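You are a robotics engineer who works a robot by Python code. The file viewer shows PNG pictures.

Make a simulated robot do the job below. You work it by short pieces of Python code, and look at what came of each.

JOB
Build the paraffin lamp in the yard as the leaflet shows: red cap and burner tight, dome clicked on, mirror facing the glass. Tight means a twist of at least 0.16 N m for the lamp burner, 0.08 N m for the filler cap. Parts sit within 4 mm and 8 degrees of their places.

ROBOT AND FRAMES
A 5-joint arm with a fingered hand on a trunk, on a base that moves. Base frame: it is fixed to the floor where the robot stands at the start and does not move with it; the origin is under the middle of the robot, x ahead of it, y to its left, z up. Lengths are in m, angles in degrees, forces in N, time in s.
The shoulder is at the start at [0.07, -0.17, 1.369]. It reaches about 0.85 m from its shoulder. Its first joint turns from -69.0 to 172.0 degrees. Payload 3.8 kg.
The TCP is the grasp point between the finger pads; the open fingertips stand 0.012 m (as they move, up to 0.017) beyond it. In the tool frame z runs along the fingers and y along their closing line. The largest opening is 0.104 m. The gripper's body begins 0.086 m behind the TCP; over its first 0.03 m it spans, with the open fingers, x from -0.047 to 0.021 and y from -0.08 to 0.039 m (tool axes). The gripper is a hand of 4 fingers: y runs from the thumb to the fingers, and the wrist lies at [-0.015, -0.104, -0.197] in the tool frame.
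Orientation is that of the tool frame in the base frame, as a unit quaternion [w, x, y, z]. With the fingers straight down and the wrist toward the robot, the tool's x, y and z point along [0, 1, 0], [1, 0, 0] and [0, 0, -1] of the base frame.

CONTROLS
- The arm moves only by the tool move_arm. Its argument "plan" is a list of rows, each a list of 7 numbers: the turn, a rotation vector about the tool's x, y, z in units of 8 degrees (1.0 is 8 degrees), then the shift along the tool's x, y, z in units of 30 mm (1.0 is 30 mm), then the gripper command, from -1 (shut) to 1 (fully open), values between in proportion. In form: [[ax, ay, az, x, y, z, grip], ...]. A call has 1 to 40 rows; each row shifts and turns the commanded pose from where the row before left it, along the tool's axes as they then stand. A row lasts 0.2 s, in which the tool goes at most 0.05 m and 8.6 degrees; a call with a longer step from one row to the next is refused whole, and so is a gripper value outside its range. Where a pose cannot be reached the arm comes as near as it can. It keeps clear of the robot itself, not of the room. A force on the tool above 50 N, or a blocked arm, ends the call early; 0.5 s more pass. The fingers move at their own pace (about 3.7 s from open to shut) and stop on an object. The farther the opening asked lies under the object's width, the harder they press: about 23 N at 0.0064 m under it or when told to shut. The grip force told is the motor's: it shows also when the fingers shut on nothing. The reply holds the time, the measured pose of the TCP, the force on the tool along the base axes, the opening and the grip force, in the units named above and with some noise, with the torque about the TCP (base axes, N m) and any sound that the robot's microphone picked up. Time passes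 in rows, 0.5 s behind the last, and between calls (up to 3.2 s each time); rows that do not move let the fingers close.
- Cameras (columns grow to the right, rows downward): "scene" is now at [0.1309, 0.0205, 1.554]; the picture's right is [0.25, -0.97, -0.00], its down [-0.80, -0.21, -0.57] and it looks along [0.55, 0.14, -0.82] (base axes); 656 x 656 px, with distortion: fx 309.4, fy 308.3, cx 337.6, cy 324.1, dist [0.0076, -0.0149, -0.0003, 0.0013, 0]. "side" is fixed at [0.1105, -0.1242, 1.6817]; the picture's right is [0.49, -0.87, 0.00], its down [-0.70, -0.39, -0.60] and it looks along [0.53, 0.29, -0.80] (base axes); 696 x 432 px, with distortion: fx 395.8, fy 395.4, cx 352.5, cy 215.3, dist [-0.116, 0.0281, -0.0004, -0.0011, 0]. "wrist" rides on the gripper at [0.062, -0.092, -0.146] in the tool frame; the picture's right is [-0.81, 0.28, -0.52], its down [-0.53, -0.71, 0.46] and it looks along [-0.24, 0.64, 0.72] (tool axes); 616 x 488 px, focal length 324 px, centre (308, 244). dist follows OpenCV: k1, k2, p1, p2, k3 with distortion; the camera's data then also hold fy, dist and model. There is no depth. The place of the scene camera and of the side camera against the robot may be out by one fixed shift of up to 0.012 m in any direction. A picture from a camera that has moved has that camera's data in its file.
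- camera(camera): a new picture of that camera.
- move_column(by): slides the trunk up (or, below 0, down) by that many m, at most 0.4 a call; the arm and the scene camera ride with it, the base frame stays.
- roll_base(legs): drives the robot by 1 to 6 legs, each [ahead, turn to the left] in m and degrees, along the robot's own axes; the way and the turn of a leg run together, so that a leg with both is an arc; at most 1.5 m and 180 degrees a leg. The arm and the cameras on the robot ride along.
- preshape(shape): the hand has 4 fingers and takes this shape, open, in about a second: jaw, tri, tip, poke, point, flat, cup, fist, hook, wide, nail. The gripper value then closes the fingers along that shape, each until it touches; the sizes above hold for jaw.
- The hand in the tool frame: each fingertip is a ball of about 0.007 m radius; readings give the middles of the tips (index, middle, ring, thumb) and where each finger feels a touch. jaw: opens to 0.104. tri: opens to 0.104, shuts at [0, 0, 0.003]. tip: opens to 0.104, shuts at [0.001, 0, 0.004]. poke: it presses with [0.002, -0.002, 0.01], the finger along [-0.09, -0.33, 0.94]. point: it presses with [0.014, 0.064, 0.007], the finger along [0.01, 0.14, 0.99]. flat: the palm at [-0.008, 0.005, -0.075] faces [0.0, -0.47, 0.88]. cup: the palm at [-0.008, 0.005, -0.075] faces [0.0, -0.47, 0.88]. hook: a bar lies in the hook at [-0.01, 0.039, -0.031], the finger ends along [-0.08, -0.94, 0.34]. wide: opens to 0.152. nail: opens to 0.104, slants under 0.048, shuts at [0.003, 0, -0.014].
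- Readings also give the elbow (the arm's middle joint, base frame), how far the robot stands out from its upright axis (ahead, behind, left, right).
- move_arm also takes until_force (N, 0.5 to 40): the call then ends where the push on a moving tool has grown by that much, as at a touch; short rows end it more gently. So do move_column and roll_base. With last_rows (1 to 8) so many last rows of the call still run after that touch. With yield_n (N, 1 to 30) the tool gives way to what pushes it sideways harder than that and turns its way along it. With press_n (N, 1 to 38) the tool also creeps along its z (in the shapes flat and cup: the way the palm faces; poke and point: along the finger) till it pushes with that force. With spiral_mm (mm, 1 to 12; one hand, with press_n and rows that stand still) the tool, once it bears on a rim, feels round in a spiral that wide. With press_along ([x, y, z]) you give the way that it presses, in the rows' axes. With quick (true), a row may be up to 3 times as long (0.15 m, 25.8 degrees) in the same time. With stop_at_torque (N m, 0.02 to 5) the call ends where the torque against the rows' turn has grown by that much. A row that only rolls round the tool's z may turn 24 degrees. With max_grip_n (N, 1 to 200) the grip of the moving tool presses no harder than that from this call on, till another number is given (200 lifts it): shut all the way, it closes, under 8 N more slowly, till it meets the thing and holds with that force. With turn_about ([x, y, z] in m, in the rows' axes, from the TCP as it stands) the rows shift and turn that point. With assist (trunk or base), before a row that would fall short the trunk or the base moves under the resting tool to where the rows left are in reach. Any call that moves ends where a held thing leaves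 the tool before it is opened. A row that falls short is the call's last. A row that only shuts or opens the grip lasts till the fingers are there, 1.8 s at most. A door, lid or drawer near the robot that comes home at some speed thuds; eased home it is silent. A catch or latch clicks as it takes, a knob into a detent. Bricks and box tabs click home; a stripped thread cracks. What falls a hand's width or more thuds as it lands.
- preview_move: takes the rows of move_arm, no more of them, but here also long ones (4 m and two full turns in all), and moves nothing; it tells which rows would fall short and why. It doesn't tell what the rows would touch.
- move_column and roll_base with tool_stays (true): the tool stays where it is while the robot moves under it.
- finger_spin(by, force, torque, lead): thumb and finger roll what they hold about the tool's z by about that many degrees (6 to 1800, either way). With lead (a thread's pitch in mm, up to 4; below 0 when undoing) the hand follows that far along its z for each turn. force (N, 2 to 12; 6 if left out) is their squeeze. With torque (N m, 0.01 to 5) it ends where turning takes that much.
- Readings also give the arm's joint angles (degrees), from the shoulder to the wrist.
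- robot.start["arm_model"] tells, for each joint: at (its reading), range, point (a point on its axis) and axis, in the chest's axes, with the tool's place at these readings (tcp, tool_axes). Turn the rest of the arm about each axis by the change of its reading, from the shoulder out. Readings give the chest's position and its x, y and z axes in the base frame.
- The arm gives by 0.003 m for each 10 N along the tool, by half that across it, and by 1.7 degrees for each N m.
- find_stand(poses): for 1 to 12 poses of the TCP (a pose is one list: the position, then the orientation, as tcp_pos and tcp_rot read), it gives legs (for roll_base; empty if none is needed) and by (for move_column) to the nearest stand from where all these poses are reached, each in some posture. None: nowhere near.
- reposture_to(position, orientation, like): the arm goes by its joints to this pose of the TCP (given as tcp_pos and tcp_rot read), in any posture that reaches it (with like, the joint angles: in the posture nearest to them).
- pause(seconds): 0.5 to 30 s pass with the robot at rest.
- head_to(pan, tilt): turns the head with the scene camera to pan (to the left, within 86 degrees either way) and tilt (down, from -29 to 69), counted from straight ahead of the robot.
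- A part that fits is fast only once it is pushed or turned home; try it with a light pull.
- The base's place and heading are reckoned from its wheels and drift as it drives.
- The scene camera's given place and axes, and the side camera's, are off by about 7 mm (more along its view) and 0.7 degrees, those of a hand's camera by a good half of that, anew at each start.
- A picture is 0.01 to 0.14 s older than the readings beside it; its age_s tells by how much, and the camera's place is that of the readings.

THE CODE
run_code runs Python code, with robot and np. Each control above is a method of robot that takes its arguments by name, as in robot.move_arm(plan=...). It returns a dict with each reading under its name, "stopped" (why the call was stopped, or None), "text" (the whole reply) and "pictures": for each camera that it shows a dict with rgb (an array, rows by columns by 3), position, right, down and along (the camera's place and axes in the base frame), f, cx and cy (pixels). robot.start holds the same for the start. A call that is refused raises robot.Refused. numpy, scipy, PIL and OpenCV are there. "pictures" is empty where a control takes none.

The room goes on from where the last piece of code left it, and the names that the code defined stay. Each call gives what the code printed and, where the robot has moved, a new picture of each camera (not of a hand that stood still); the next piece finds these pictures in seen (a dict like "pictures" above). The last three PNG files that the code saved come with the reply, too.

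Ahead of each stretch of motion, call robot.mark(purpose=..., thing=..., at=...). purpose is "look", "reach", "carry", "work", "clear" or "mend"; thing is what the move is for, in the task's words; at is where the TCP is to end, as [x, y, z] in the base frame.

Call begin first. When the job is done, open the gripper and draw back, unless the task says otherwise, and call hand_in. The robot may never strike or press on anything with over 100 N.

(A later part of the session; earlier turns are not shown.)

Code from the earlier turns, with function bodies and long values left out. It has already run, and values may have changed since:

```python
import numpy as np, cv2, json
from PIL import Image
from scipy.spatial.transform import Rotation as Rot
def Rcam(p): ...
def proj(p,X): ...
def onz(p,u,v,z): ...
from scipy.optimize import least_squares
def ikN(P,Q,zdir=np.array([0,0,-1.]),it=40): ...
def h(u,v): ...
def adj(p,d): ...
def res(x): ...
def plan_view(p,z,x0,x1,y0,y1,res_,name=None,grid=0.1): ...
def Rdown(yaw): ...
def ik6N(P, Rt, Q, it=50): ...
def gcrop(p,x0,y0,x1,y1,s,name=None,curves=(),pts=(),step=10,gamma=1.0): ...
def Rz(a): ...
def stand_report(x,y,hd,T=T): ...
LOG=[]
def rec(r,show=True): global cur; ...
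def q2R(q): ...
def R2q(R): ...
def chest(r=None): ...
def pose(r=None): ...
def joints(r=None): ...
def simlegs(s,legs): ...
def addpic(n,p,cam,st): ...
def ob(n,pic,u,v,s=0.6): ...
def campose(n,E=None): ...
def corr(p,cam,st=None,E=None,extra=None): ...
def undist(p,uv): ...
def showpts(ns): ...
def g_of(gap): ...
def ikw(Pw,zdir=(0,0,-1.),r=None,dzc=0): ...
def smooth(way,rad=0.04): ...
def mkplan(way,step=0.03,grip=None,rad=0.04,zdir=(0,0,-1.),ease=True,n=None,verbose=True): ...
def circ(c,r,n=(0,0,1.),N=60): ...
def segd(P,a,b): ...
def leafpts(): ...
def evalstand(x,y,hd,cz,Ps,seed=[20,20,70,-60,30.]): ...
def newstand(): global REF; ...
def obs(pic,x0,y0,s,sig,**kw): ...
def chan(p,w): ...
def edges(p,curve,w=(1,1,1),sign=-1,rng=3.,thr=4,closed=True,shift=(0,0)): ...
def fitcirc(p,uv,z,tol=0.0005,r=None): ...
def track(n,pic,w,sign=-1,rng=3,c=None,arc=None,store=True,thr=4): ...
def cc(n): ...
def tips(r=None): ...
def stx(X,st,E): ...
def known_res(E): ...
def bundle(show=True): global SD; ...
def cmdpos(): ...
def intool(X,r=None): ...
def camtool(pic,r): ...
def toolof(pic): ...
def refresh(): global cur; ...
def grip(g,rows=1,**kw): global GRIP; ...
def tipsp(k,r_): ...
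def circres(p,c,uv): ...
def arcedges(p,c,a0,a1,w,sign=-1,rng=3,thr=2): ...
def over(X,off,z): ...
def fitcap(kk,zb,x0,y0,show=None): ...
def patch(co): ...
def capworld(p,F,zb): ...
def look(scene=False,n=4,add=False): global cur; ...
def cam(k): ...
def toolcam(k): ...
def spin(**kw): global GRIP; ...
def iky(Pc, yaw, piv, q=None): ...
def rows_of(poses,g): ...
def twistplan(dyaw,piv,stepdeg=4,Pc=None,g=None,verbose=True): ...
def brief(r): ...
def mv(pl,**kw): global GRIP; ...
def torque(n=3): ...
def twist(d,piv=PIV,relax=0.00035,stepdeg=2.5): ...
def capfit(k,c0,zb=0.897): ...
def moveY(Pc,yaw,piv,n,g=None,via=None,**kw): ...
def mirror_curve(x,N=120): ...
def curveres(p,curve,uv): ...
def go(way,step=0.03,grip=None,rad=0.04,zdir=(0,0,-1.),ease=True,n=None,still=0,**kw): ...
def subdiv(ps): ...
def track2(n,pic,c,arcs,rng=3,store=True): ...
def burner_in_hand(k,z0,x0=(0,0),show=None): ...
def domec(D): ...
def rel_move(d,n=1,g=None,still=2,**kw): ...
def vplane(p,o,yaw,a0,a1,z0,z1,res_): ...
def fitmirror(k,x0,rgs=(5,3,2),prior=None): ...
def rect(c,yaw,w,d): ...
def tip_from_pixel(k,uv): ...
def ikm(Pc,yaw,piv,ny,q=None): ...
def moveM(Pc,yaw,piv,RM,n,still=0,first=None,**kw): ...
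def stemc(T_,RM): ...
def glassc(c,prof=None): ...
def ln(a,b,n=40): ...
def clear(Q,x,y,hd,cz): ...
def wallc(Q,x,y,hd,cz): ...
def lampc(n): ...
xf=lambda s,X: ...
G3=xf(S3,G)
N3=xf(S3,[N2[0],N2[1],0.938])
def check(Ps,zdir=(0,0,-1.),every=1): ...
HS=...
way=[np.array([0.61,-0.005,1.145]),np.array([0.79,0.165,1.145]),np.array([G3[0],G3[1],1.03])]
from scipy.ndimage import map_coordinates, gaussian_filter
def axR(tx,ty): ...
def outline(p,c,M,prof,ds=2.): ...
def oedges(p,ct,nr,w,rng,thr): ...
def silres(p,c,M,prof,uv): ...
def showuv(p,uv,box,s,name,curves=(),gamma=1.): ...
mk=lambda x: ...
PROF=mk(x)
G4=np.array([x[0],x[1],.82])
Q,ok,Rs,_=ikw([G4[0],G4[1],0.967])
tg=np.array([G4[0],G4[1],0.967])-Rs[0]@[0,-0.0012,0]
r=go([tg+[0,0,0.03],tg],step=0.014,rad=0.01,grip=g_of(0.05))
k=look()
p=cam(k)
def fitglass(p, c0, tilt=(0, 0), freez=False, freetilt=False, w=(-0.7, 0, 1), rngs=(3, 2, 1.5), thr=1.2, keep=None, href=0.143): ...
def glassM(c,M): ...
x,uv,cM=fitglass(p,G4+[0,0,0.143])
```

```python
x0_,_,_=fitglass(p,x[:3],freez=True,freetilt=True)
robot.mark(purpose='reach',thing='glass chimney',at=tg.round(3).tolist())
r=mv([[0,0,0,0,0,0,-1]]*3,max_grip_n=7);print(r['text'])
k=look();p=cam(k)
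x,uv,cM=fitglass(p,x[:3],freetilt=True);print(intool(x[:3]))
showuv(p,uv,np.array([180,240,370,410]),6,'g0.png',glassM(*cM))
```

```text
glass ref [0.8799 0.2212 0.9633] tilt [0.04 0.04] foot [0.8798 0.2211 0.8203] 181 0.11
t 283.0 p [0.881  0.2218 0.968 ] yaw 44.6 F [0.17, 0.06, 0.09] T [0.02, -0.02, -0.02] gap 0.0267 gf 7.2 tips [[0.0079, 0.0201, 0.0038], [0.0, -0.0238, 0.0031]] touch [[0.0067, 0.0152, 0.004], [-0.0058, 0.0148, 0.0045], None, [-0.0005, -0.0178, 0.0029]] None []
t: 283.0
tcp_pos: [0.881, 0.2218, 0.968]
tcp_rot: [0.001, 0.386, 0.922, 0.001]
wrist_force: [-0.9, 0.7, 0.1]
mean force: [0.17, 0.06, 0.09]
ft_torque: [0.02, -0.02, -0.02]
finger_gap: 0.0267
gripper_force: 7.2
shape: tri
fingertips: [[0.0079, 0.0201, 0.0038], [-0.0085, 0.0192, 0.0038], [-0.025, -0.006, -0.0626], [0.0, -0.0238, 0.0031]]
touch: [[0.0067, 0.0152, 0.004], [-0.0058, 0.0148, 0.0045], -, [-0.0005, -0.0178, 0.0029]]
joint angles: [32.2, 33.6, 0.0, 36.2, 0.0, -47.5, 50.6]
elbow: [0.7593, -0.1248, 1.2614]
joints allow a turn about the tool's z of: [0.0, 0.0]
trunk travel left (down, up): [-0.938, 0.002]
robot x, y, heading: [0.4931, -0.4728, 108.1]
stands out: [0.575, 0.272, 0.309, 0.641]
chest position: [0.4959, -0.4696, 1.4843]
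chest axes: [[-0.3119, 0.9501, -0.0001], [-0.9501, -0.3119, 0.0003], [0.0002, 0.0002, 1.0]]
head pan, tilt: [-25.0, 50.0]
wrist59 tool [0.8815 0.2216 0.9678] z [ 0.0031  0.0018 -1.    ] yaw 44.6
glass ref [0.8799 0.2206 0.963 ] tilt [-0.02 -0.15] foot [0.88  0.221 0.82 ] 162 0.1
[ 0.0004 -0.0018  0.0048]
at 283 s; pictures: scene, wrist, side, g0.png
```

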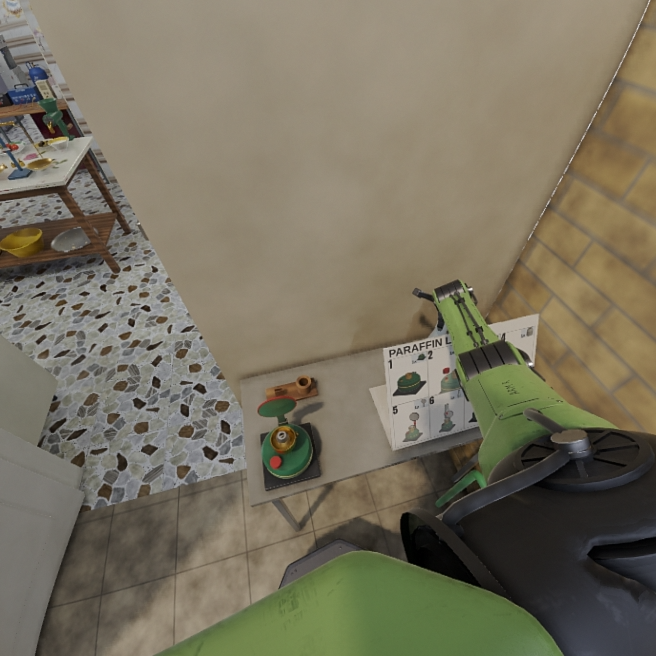

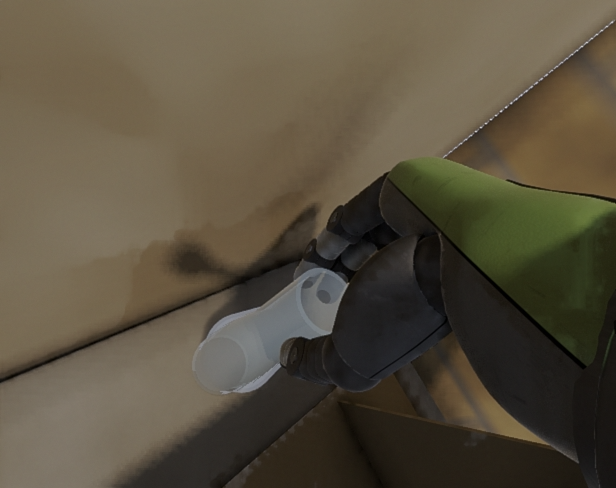

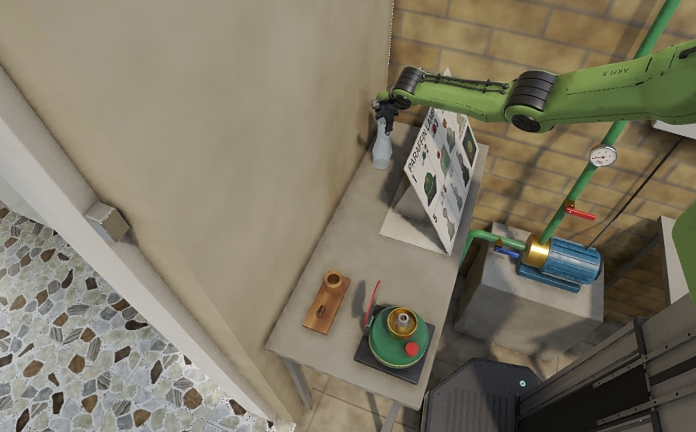

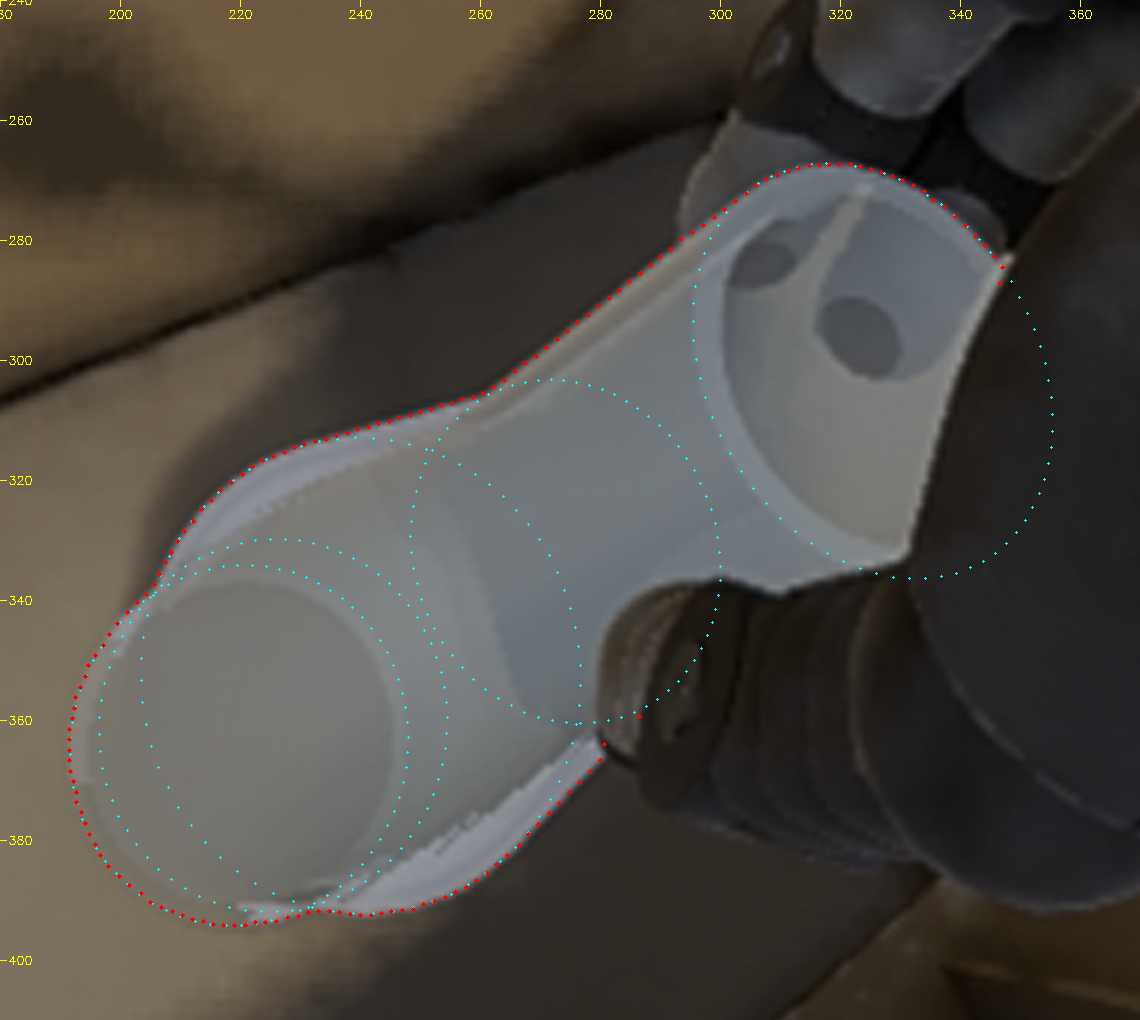

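```python
XH=intool(x[:3]).copy()
HS=HS[:14]+[(np.array([0,0,z]),r) for z,r in((0.03,0.02),(0.06,0.023),(0.098,0.03),(0.14,0.028))]
p0,R0=pose()
way=[np.array([0.879,0.219,1.015]),np.array([0.61,0.170,1.09]),np.array([0.545,0.07,1.125]),np.array([0.505,-0.045,1.135]),np.array([0.465,-0.06,1.135])]
pl=smooth([p0]+way,0.05);s=np.r_[0,np.cumsum(np.linalg.norm(np.diff(pl,axis=0),axis=1))];print(s[-1])
Ps=np.stack([np.interp(np.linspace(0,s[-1],28),s,pl[:,i]) for i in range(3)],1);check(Ps)
rows=mkplan(way,0.024,rad=0.05);print(np.array([[np.linalg.norm(r[:3])*8,np.linalg.norm(r[3:6])*30] for r in rows]).T.round(1))
```

```text
0.6057643431243379
[0.881 0.222 0.968] True [ 33.  34.  36. -48.  51.] yaw 44 leaf cam 0.097 hand 0.038 fore 0.046 | wall cam 0.043 fing 0.015
[0.88 0.22 0.99] True [ 30.  35.  44. -56.  54.] yaw 41 leaf cam 0.110 hand 0.044 fore 0.067 | wall cam 0.038 fing 0.018
[0.873 0.218 1.011] True [ 29.  35.  51. -63.  57.] yaw 39 leaf cam 0.123 hand 0.051 fore 0.084 | wall cam 0.034 fing 0.020
[0.855 0.215 1.022] True [ 26.  35.  58. -67.  58.] yaw 40 leaf cam 0.128 hand 0.056 fore 0.092 | wall cam 0.037 fing 0.020
[0.833 0.211 1.028] True [ 25.  34.  64. -70.  57.] yaw 42 leaf cam 0.128 hand 0.058 fore 0.096 | wall cam 0.042 fing 0.019
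[0.812 0.207 1.034] True [ 23.  33.  69. -72.  56.] yaw 44 leaf cam 0.128 hand 0.060 fore 0.100 | wall cam 0.048 fing 0.019
[0.791 0.203 1.04 ] True [ 22.  32.  73. -74.  54.] yaw 48 leaf cam 0.127 hand 0.063 fore 0.104 | wall cam 0.055 fing 0.018
[0.769 0.199 1.046] True [ 21.  30.  77. -76.  52.] yaw 51 leaf cam 0.125 hand 0.066 fore 0.108 | wall cam 0.062 fing 0.017
[0.748 0.195 1.051] True [ 20.  29.  81. -77.  50.] yaw 54 leaf cam 0.124 hand 0.067 fore 0.112 | wall cam 0.070 fing 0.016
[0.727 0.191 1.057] True [ 19.  28.  84. -78.  47.] yaw 58 leaf cam 0.126 hand 0.063 fore 0.117 | wall cam 0.078 fing 0.015
[0.706 0.187 1.063] True [ 19.  26.  87. -79.  44.] yaw 62 leaf cam 0.131 hand 0.060 fore 0.121 | wall cam 0.087 fing 0.015
[0.684 0.184 1.069] True [ 19.  24.  90. -80.  40.] yaw 66 leaf cam 0.139 hand 0.058 fore 0.126 | wall cam 0.095 fing 0.015
[0.663 0.18  1.075] True [ 19.  23.  92. -81.  37.] yaw 69 leaf cam 0.149 hand 0.056 fore 0.130 | wall cam 0.104 fing 0.015
[0.642 0.175 1.081] True [ 19.  21.  94. -82.  34.] yaw 73 leaf cam 0.160 hand 0.054 fore 0.134 | wall cam 0.113 fing 0.016
[0.622 0.166 1.088] True [ 18.  19.  97. -84.  30.] yaw 77 leaf cam 0.171 hand 0.055 fore 0.141 | wall cam 0.126 fing 0.021
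[0.605 0.154 1.094] True [ 17.  17. 101. -85.  28.] yaw 80 leaf cam 0.183 hand 0.058 fore 0.149 | wall cam 0.141 fing 0.031
[0.59  0.138 1.101] True [ 16.  15. 105. -87.  25.] yaw 83 leaf cam 0.195 hand 0.063 fore 0.159 | wall cam 0.158 fing 0.045
[0.578 0.121 1.107] True [ 14.  14. 109. -89.  23.] yaw 86 leaf cam 0.207 hand 0.068 fore 0.171 | wall cam 0.177 fing 0.061
[0.566 0.103 1.113] True [ 13.  12. 114. -91.  20.] yaw 89 leaf cam 0.221 hand 0.070 fore 0.183 | wall cam 0.197 fing 0.077
[0.555 0.084 1.119] True [ 11.  11. 118. -93.  18.] yaw 92 leaf cam 0.235 hand 0.075 fore 0.196 | wall cam 0.217 fing 0.095
[0.545 0.064 1.123] True [  9.   9. 122. -95.  15.] yaw 95 leaf cam 0.249 hand 0.081 fore 0.209 | wall cam 0.239 fing 0.114
[0.537 0.044 1.127] True [  7.   7. 126. -96.  12.] yaw 98 leaf cam 0.262 hand 0.087 fore 0.223 | wall cam 0.260 fing 0.134
[0.529 0.023 1.129] True [  5.   5. 129. -98.   9.] yaw 101 leaf cam 0.276 hand 0.096 fore 0.236 | wall cam 0.283 fing 0.153
[0.521 0.002 1.131] True [  3.   3. 133. -98.   5.] yaw 104 leaf cam 0.291 hand 0.106 fore 0.251 | wall cam 0.306 fing 0.172
[ 0.514 -0.019  1.133] True [  0.   0. 136. -99.   1.] yaw 108 leaf cam 0.305 hand 0.119 fore 0.266 | wall cam 0.328 fing 0.191
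[ 0.504 -0.039  1.134] True [  -2.   -3.  139. -100.   -4.] yaw 112 leaf cam 0.320 hand 0.134 fore 0.280 | wall cam 0.349 fing 0.208
[ 0.486 -0.052  1.135] True [  -3.   -7.  140. -100.  -12.] yaw 117 leaf cam 0.332 hand 0.155 fore 0.289 | wall cam 0.363 fing 0.218
[ 0.465 -0.06   1.135] True [  -2.  -12.  139. -101.  -20.] yaw 124 leaf cam 0.340 hand 0.177 fore 0.294 | wall cam 0.370 fing 0.222
rows 28 end q [  -2.  -12.  139. -101.  -20.] yaw 123.6
[[ 1.2  2.2  2.2  1.1  2.4  2.9  3.2  3.5  3.7  3.8  3.9  4.   4.   3.9
   3.6  3.2  2.9  2.9  3.   3.1  3.2  3.2  3.3  3.5  4.1  5.9  4.3  2.2]
 [ 7.8 15.5 22.8 23.  23.3 23.3 23.3 23.3 23.3 23.3 23.3 23.3 23.3 23.3
  23.3 23.3 23.3 23.3 23.3 23.3 23.3 23.3 23.3 23.3 23.2 23.  15.5  7.8]]
at 283 s; pictures: none, as the robot has not moved
```

```python
robot.mark(purpose='carry',thing='glass chimney',at=[round(N3[0],3),round(N3[1],3),1.086])
r=go([np.array([0.879,0.219,1.0])],n=3,still=2)
k=look();p=cam(k);p0,R0=pose()
x,uv,cM=fitglass(p,p0+R0@XH,freetilt=True,freez=True,rngs=(6,3,2,1.5));print(intool(x[:3]),XH)
showuv(p,uv,np.array([180,240,370,410]),6,'g0.png',glassM(*cM))
```

```text
rows 3 end q [ 30.  35.  47. -59.  56.] yaw 39.5
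t 284.1 p [0.8796 0.2191 1.0006] yaw 39.4 F [0.14, -0.19, -1.03] T [-0.01, -0.02, -0.01] gap 0.0266 gf 6.9 tips [[0.0092, 0.0201, 0.005], [0.0, -0.0238, 0.0031]] touch [[0.006, 0.0162, 0.0034], [-0.0059, 0.0149, 0.0042], None, [-0.0004, -0.019, 0.0026]] None []
   err mm [0.6 0.1 0.6] z axis [-0.0019  0.0053 -1.    ] []
wrist60 tool [0.8796 0.2195 1.0003] z [-0.0013  0.0048 -1.    ] yaw 39.5
glass ref [0.8777 0.2185 0.9956] tilt [-0.55  0.84] foot [0.8791 0.2164 0.8526] 162 0.09
[ 0.0004 -0.0021  0.0047] [ 0.0004 -0.0018  0.0048]
at 284 s; pictures: scene, wrist, side, g0.png
```

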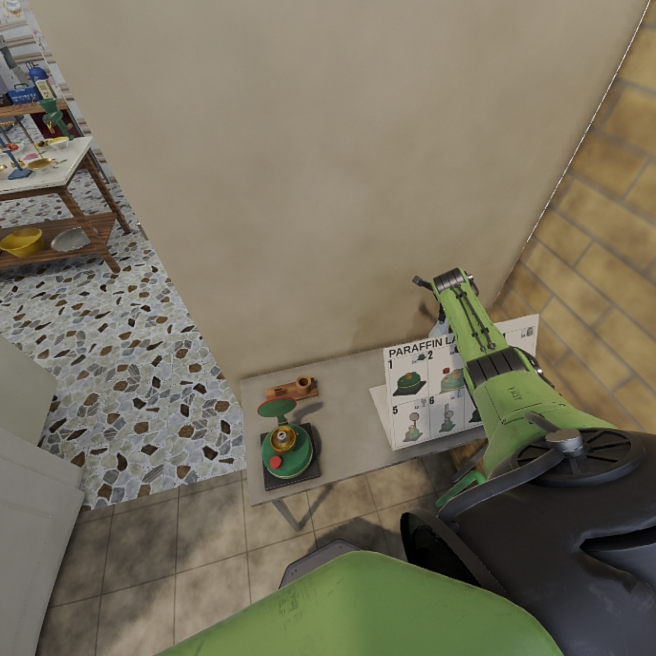

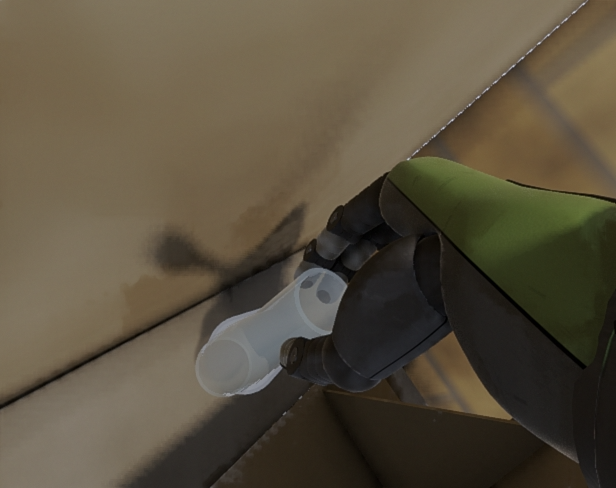

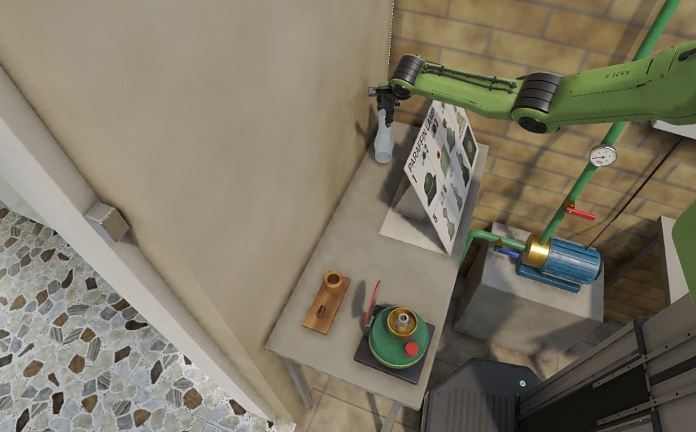

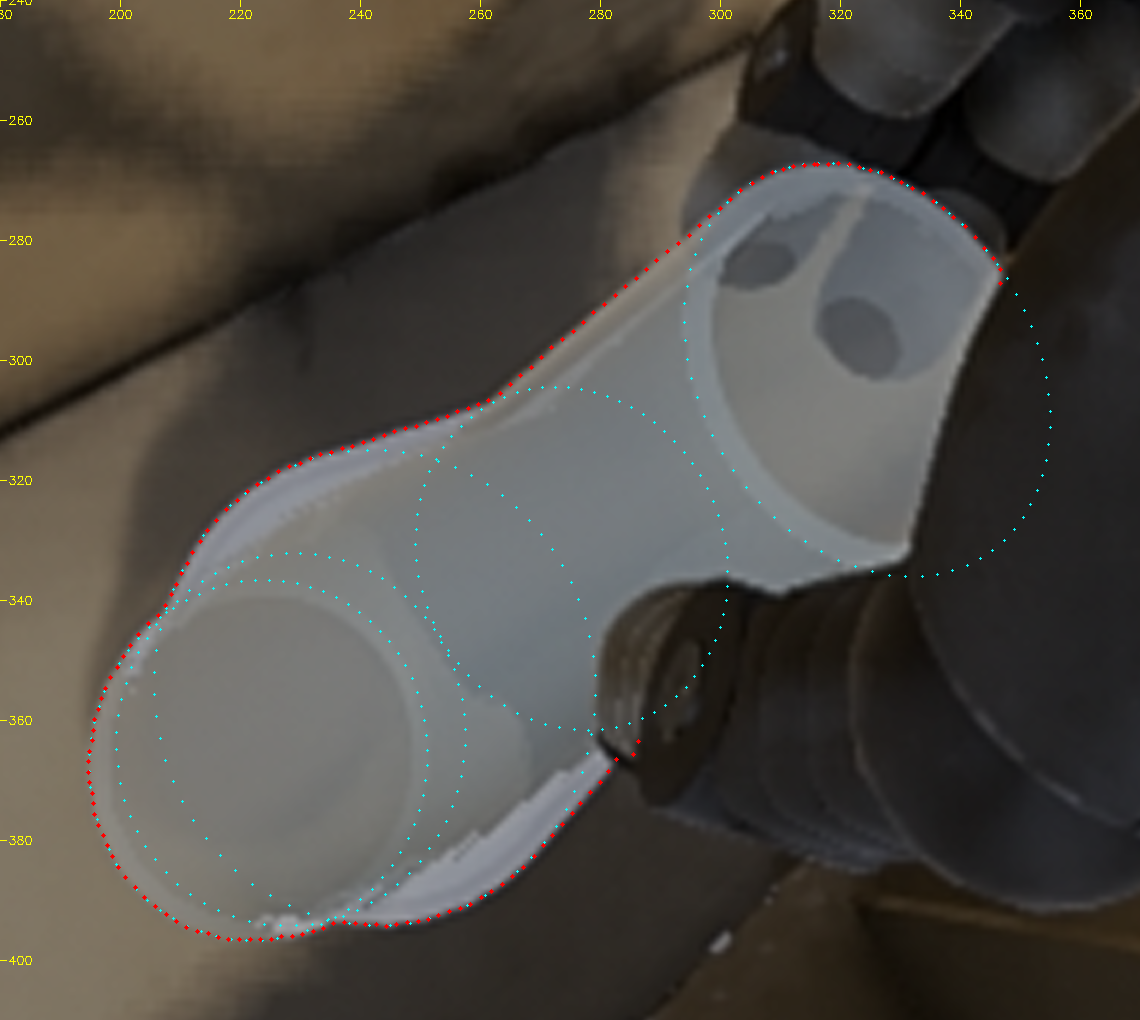

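```python
way=[np.array([0.862,0.212,1.02]),np.array([0.61,0.163,1.09]),np.array([0.545,0.07,1.125]),np.array([0.505,-0.045,1.135]),np.array([0.465,-0.06,1.135])]
r=go(way,step=0.024,rad=0.05)
k=look();p=cam(k);p0,R0=pose()
x,uv,cM=fitglass(p,p0+R0@XH,freetilt=True,freez=True,rngs=(8,4,2,1.5));print(intool(x[:3]),XH,'foot in tool',intool(cM[0]))
showuv(p,uv,np.array([90,220,370,420]),5,'g0.png',glassM(*cM)+lampc(N3))
```

```text
rows 26 end q [  -3.  -12.  139. -101.  -20.] yaw 123.7
t 289.7 p [ 0.4735 -0.058   1.1338] yaw 121.6 F [0.2, 0.7, -0.7] T [-0.04, 0.02, 0.0] gap 0.027 gf 7.5 tips [[0.009, 0.0202, 0.0038], [0.0, -0.0238, 0.0031]] touch [[0.0077, 0.0171, 0.0043], [-0.0067, 0.0149, 0.0037], None, [0.0002, -0.0176, 0.0039]] None []
   err mm [ 8.5  2.  -1.2] z axis [ 0.0049 -0.0028 -1.    ] []
wrist61 tool [ 0.4725 -0.0583  1.1341] z [ 0.0038 -0.0041 -1.    ] yaw 121.6
glass ref [ 0.473  -0.0595  1.1287] tilt [0.85 1.12] foot [ 0.4709 -0.0623  0.9858] 162 0.11
[ 0.0002 -0.0013  0.0053] [ 0.0004 -0.0018  0.0048] foot in tool [ 0.0036 -0.0018  0.1483]
at 290 s; pictures: scene, wrist, side, g0.png
```

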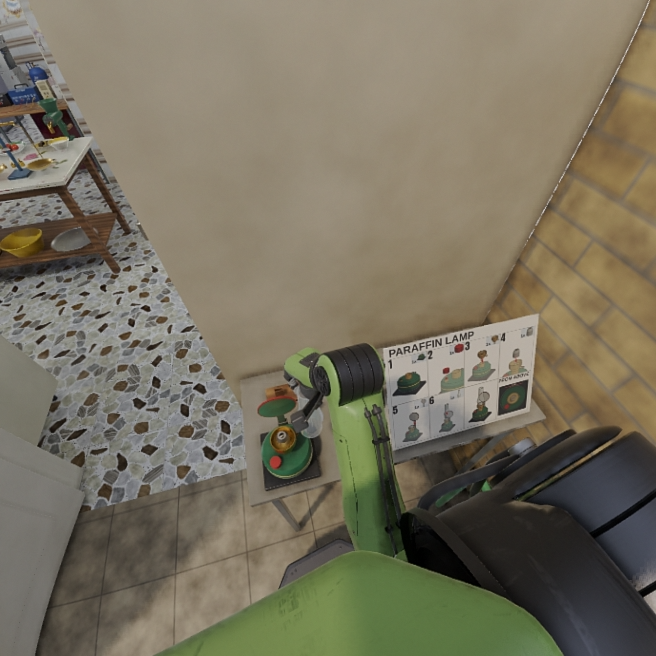

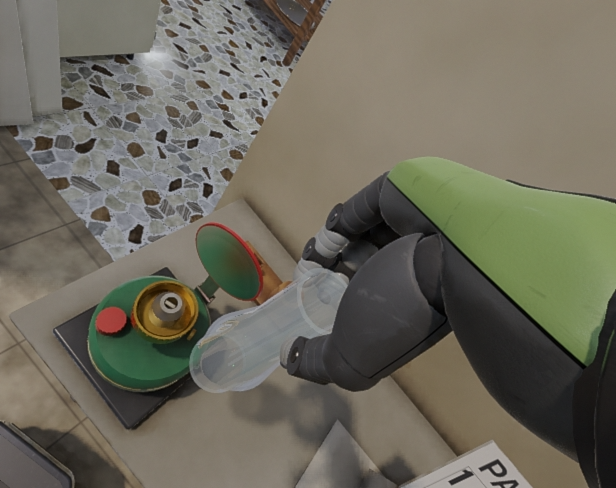

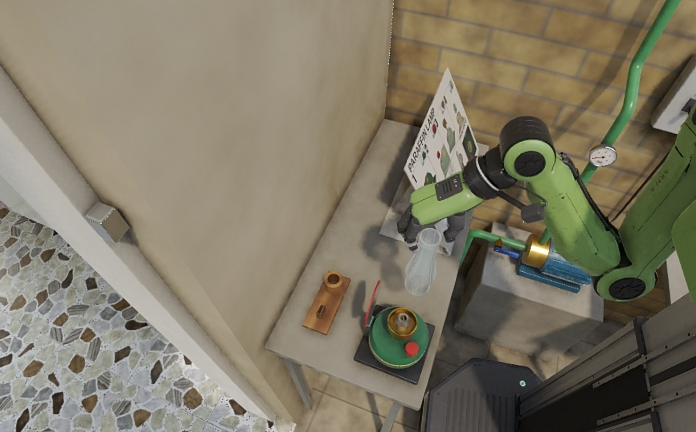

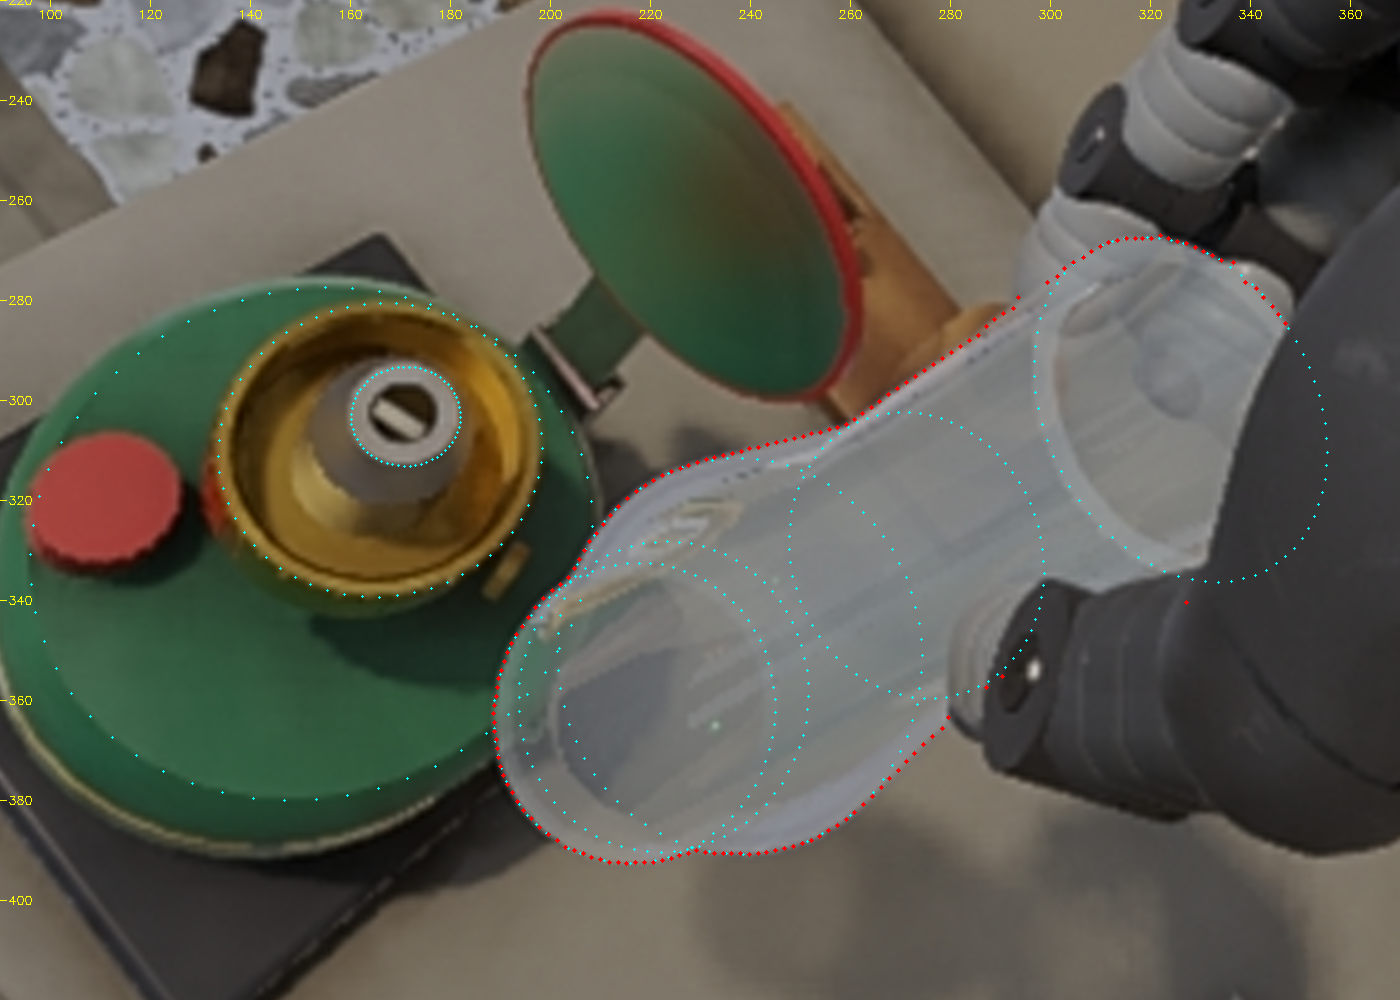

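```python
print(r['text'])
print(sorted([l['joint angles'][1] for l in LOG])[:8])
c1=track2('gal',p,[N3[0],N3[1],0.9535,0.029],[(0,360,(1,0,0),-1)],2,store=False)
c2=track2('dome',p,[N3[0],N3[1],0.9705,0.0095],[(0,360,(0,0,1),-1)],2,store=False)
c3=track2('hole',p,[N3[0],N3[1],0.9705,0.006],[(0,360,(0,0,1),1)],2,store=False)
for hd in (108,114,118,122,126):
    Ps=np.array([[N3[0],N3[1],z] for z in (1.08,1.135,1.16)]);Q,ok,yw,pts=ikN((Ps-[0.4959,-0.4696,1.4843])@Rz(hd),np.tile([0,0,130,-100,0.],(3,1)));print(hd,ok,Q.round(0).tolist(),(yw+hd).round(0))
print(np.degrees(np.arctan2(*(N3[:2]-[0.4931,-0.4728])[::-1])),np.hypot(*(N3[:2]-[0.4931,-0.4728])),np.degrees(np.arctan2(*(cM[0][:2]-[0.4931,-0.4728])[::-1])),np.hypot(*(cM[0][:2]-[0.4931,-0.4728])))
```

```text
t: 289.7
tcp_pos: [0.4735, -0.058, 1.1338]
tcp_rot: [0.002, -0.272, 0.962, -0.002]
wrist_force: [0.2, 0.7, -0.7]
ft_torque: [-0.04, 0.02, 0.0]
finger_gap: 0.027
gripper_force: 7.5
shape: tri
fingertips: [[0.009, 0.0202, 0.0038], [-0.0091, 0.0197, 0.0035], [-0.0255, -0.0039, -0.0657], [0.0, -0.0238, 0.0031]]
touch: [[0.0077, 0.0171, 0.0043], [-0.0067, 0.0149, 0.0037], -, [0.0002, -0.0176, 0.0039]]
joint angles: [-2.4, -10.0, 0.0, 139.0, 0.0, -101.0, -17.0]
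elbow: [0.5763, -0.354, 1.1518]
out of reach, approached as far as the arm can: row 26 (row 26: the arm would meet the robot's body; short by 0.008 m and 2.0 degrees)
joints allow a turn about the tool's z of: [0.0, 0.0]
trunk travel left (down, up): [-0.938, 0.002]
robot x, y, heading: [0.4931, -0.4728, 108.1]
stands out: [0.459, 0.272, 0.309, 0.309]
chest position: [0.4974, -0.4706, 1.486]
chest axes: [[-0.3119, 0.9501, 0.0001], [-0.9501, -0.3119, 0.0005], [0.0005, 0.0001, 1.0]]
head pan, tilt: [-25.0, 50.0]
[-10.0, 4.7, 5.1, 5.1, 5.1, 5.5, 6.2, 6.2]
  gal [ 0.4024 -0.0674  0.9535  0.0291] 88
  dome [ 0.4022 -0.0672  0.9705  0.0097] 90
  hole [ 0.4023 -0.0674  0.9705  0.0059] 90
108 [ True  True  True] [[-5.0, -21.0, 126.0, -89.0, -37.0], [1.0, -22.0, 132.0, -103.0, -39.0], [5.0, -22.0, 135.0, -110.0, -39.0]] [137. 141. 143.]
114 [ True  True  True] [[-7.0, -14.0, 130.0, -88.0, -24.0], [-1.0, -15.0, 137.0, -102.0, -25.0], [3.0, -15.0, 139.0, -108.0, -26.0]] [132. 135. 136.]
118 [ True  True  True] [[-9.0, -9.0, 132.0, -87.0, -15.0], [-3.0, -10.0, 139.0, -101.0, -16.0], [1.0, -10.0, 142.0, -108.0, -17.0]] [129. 131. 132.]
122 [ True  True False] [[-11.0, -4.0, 134.0, -87.0, -7.0], [-4.0, -4.0, 142.0, -101.0, -7.0], [-0.0, -4.0, 144.0, -107.0, -7.0]] [127. 127. 128.]
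126 [ True  True False] [[-13.0, 2.0, 136.0, -86.0, 2.0], [-6.0, 2.0, 144.0, -100.0, 3.0], [-2.0, 2.0, 144.0, -107.0, 3.0]] [124. 124. 124.]
102.5137137457796 0.41554005900812285 93.09868063209659 0.41110647797587846
at 290 s; pictures: none, as the robot has not moved
```

```python
robot.mark(purpose='carry',thing='glass chimney',at=[0.403,-0.067,1.134])
r=rec(robot.roll_base(legs=[[0,3.3]],tool_stays=True),False);brief(r);print(r['robot x, y, heading'],r['joint angles'])
b=np.array(r['robot x, y, heading'][:2]);p0,R0=pose();ft=p0+R0@[0.0036,-0.0018,0.1483]
ang=lambda X:np.degrees(np.arctan2(X[1]-b[1],X[0]-b[0]))
da=ang([0.4023,-0.0673])-ang(ft);print(da,ft)
assert 6<da<13 and ft[2]>0.981
r=rec(robot.roll_base(legs=[[0,float(da)]]),False);brief(r);print(r['robot x, y, heading'],r['joint angles'])
k=look();p=cam(k);p0,R0=pose()
x,uv,cM=fitglass(p,p0+R0@XH,freetilt=True,freez=True,rngs=(6,3,2,1.5));print(intool(x[:3]),XH,'foot in tool',intool(cM[0]))
showuv(p,uv,np.array([110,250,370,460]),5,'g0.png',glassM(*cM)[:1]+lampc(N3))
```

```text
t 291.2 p [ 0.4723 -0.0581  1.1364] yaw 121.3 F [0.0, -0.9, -0.8] T [-0.01, 0.03, -0.03] gap 0.0265 gf 6.8 tips [[0.0089, 0.021, 0.0032], [0.0, -0.0238, 0.0031]] touch [[0.005, 0.017, 0.0038], [-0.0061, 0.0154, 0.0035], None, [0.0005, -0.0186, 0.0035]] None []
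[0.4931, -0.4698, 109.0] [-2.7, -9.0, 0.0, 139.7, 0.0, -101.2, -15.6]
9.59599231440491 [ 0.4709 -0.0619  0.9881]
t 292.4 p [ 0.4027 -0.0682  1.1355] yaw 131.2 F [0.8, 0.1, -1.6] T [-0.01, 0.02, -0.01] gap 0.0262 gf 7.5 tips [[0.0079, 0.0211, 0.0041], [-0.0015, -0.0248, 0.0028]] touch [[0.006, 0.0172, 0.0041], [-0.0061, 0.0147, 0.0044], None, [-0.0008, -0.0184, 0.0033]] None []
[0.4957, -0.4704, 119.3] [-2.7, -9.0, 0.0, 139.7, 0.0, -101.3, -15.6]
wrist62 tool [ 0.4029 -0.0695  1.1355] z [ 0.0072 -0.0023 -1.    ] yaw 131.2
glass ref [ 0.4038 -0.0707  1.1303] tilt [-0.27  1.19] foot [ 0.4045 -0.0736  0.9873] 166 0.14
[ 0.0001 -0.0015  0.0053] [ 0.0004 -0.0018  0.0048] foot in tool [ 0.0021 -0.0032  0.1482]
at 292 s; pictures: scene, wrist, side, g0.png
```

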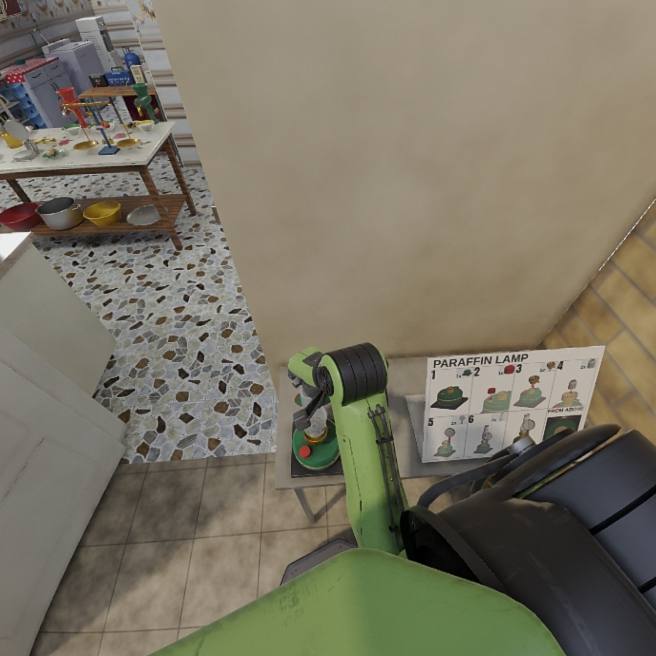

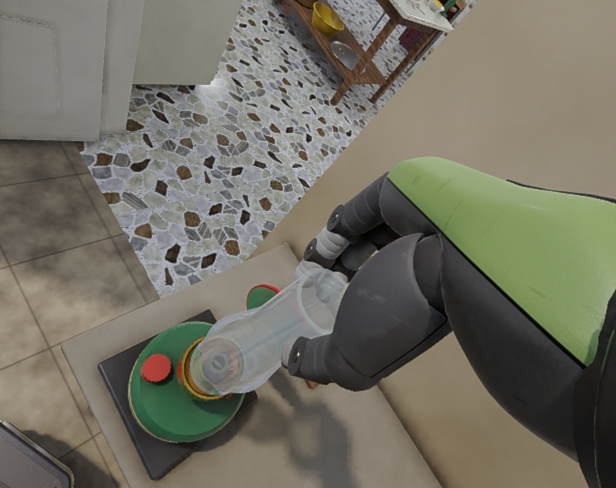

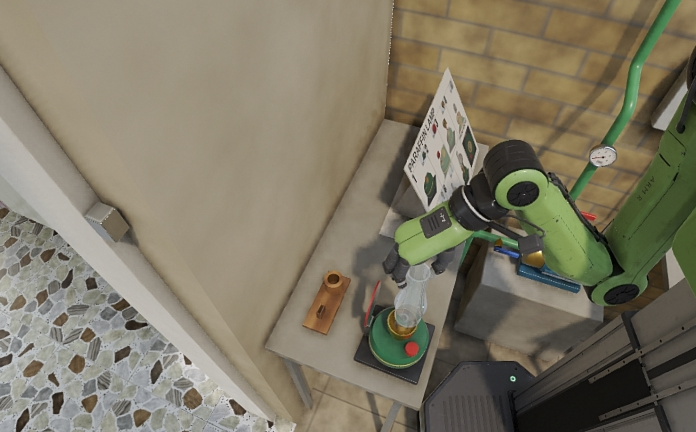

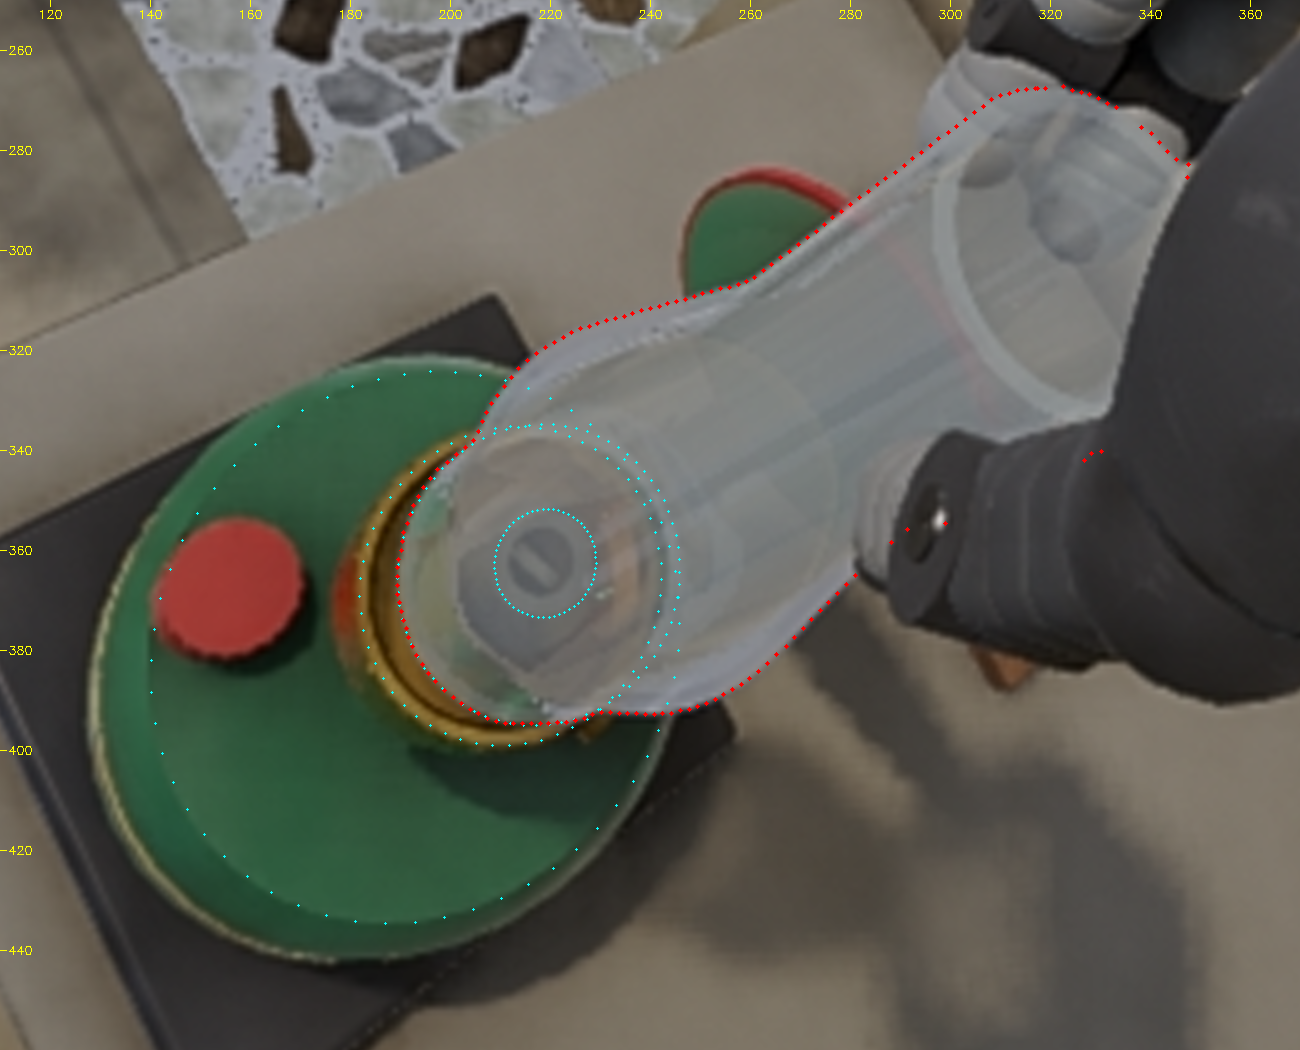

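```python
def galfit(p,c0,hole=True,half=60):
    a=np.degrees(np.arctan2(*(p['position'][:2]-c0[:2])[::-1]))
    c=np.array(c0[:2],float)
    for rg in (2.5,1.5,1.5):
        e1=arcedges(p,[*c,0.9535,RI],a-half,a+half,(1,0.5,0),1,rg,1.5)
        e2=arcedges(p,[*c,0.9705,0.0059],0,360,(.33,.33,.33),1,rg,0.5) if hole else np.zeros((0,2))
        f1=lambda c:circres(p,np.array([*c,0.9535,RI]),e1);f2=lambda c:circres(p,np.array([*c,0.9705,0.0059]),e2) if len(e2) else np.zeros(0)
        sol=lambda f:least_squares(f,c,x_scale=1e-3,loss='cauchy',f_scale=0.3).x
        ca_,cb_=sol(f1),(sol(f2) if len(e2) else c);c=sol(lambda c:np.r_[f1(c),f2(c)])
    print('gallery',ca_.round(4),len(e1),'hole',cb_.round(4),len(e2),'->',c.round(4));return c,np.vstack([e1,e2])
p61=cam('wrist61');a=np.degrees(np.arctan2(*(p61['position'][:2]-c1[:2])[::-1]))
e=arcedges(p61,[c1[0],c1[1],0.9535,0.026],a-60,a+60,(1,0.5,0),1,2,1.5);rr=np.array([np.linalg.norm(onz(p61,u,v,0.9535)[:2]-c1[:2]) for u,v in e]);RI=float(np.median(rr));print('inner r',RI,rr.std())
N4,e=galfit(p,N3)
def aim(cM,target,zlev=True):
    # tool pose that brings the glass foot to target with its axis vertical
    p0,R0=pose();ft=R0.T@(cM[0]-p0);ax=R0.T@cM[1][:,2];R=R0;z=R0[:,2]
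    for i in range(6):
        if zlev: z=z+(R@ax-[0,0,1]);z/=np.linalg.norm(z)
        R=ikw(target-R@ft,z)[2][0];t=target-R@ft;Q,ok,Rs,_=ikw(t,z);R=Rs[0]
    print('aim',t.round(4),z.round(4),'q',Q[0].round(1),ok,'axis',(R@ax).round(4));return t,z
t,z=aim(cM,np.array([*N4,0.9585]))
```

```text
inner r 0.026838623854842047 0.00010463575799440051
gallery [ 0.4026 -0.0678] 30 hole [ 0.4025 -0.0678] 90 -> [ 0.4025 -0.0678]
aim [ 0.4016 -0.0667  1.1068] [ 0.0027  0.0184 -0.9998] q [ -6.8  -8.9 136.1 -92.4 -15.9] [ True] axis [-0. -0.  1.]
at 292 s; pictures: none, as the robot has not moved
```

```python
robot.mark(purpose='carry',thing='glass chimney',at=[round(t[0],3),round(t[1],3),1.086])
r=go([t+[0,0,0.017],t],n=5,rad=0.005,zdir=z,still=2);print(r['joint angles'],[l for l in r['text'].split('\n') if 'reach' in l])
k=look();p=cam(k);p0,R0=pose()
x,uv,cM=fitglass(p,p0+R0@XH,freetilt=True,freez=True,rngs=(3,2,1.5));print(intool(x[:3]),XH,'foot in tool',intool(cM[0]))
N5,e=galfit(p,N4)
showuv(p,np.vstack([uv,e]),np.array([160,300,290,420]),9,'g0.png',glassM(*cM)[:1]+lampc(N5));print('off mm',(cM[0][:2]-N5)*1000)
```

```text
rows 5 end q [ -7.  -9. 136. -92. -16.] yaw 130.5
t 293.9 p [ 0.4005 -0.0652  1.1059] yaw 130.6 F [-0.19, 0.18, -1.08] T [-0.01, 0.0, -0.04] gap 0.0265 gf 7.0 tips [[0.0079, 0.0211, 0.0041], [-0.0003, -0.0237, 0.0031]] touch [[0.0053, 0.0172, 0.0048], [-0.006, 0.0151, 0.0038], None, [-0.0005, -0.0178, 0.0028]] None []
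   err mm [-1.1  1.5 -0.9] z axis [ 0.0052  0.0147 -0.9999] []
[-6.7, -8.9, 0.0, 135.9, 0.0, -92.5, -16.0] []
wrist63 tool [ 0.4011 -0.0659  1.1056] z [ 0.005   0.0149 -0.9999] yaw 130.6
glass ref [ 0.4018 -0.0674  1.1003] tilt [-0.65 -0.72] foot [ 0.4034 -0.0656  0.9574] 167 0.13
[ 0.0006 -0.0016  0.0052] [ 0.0004 -0.0018  0.0048] foot in tool [ 0.0001 -0.0025  0.1482]
gallery [ 0.4026 -0.0673] 30 hole [ 0.4024 -0.0673] 90 -> [ 0.4025 -0.0672]
off mm [0.9196 1.6644]
at 294 s; pictures: scene, wrist, side, g0.png
```

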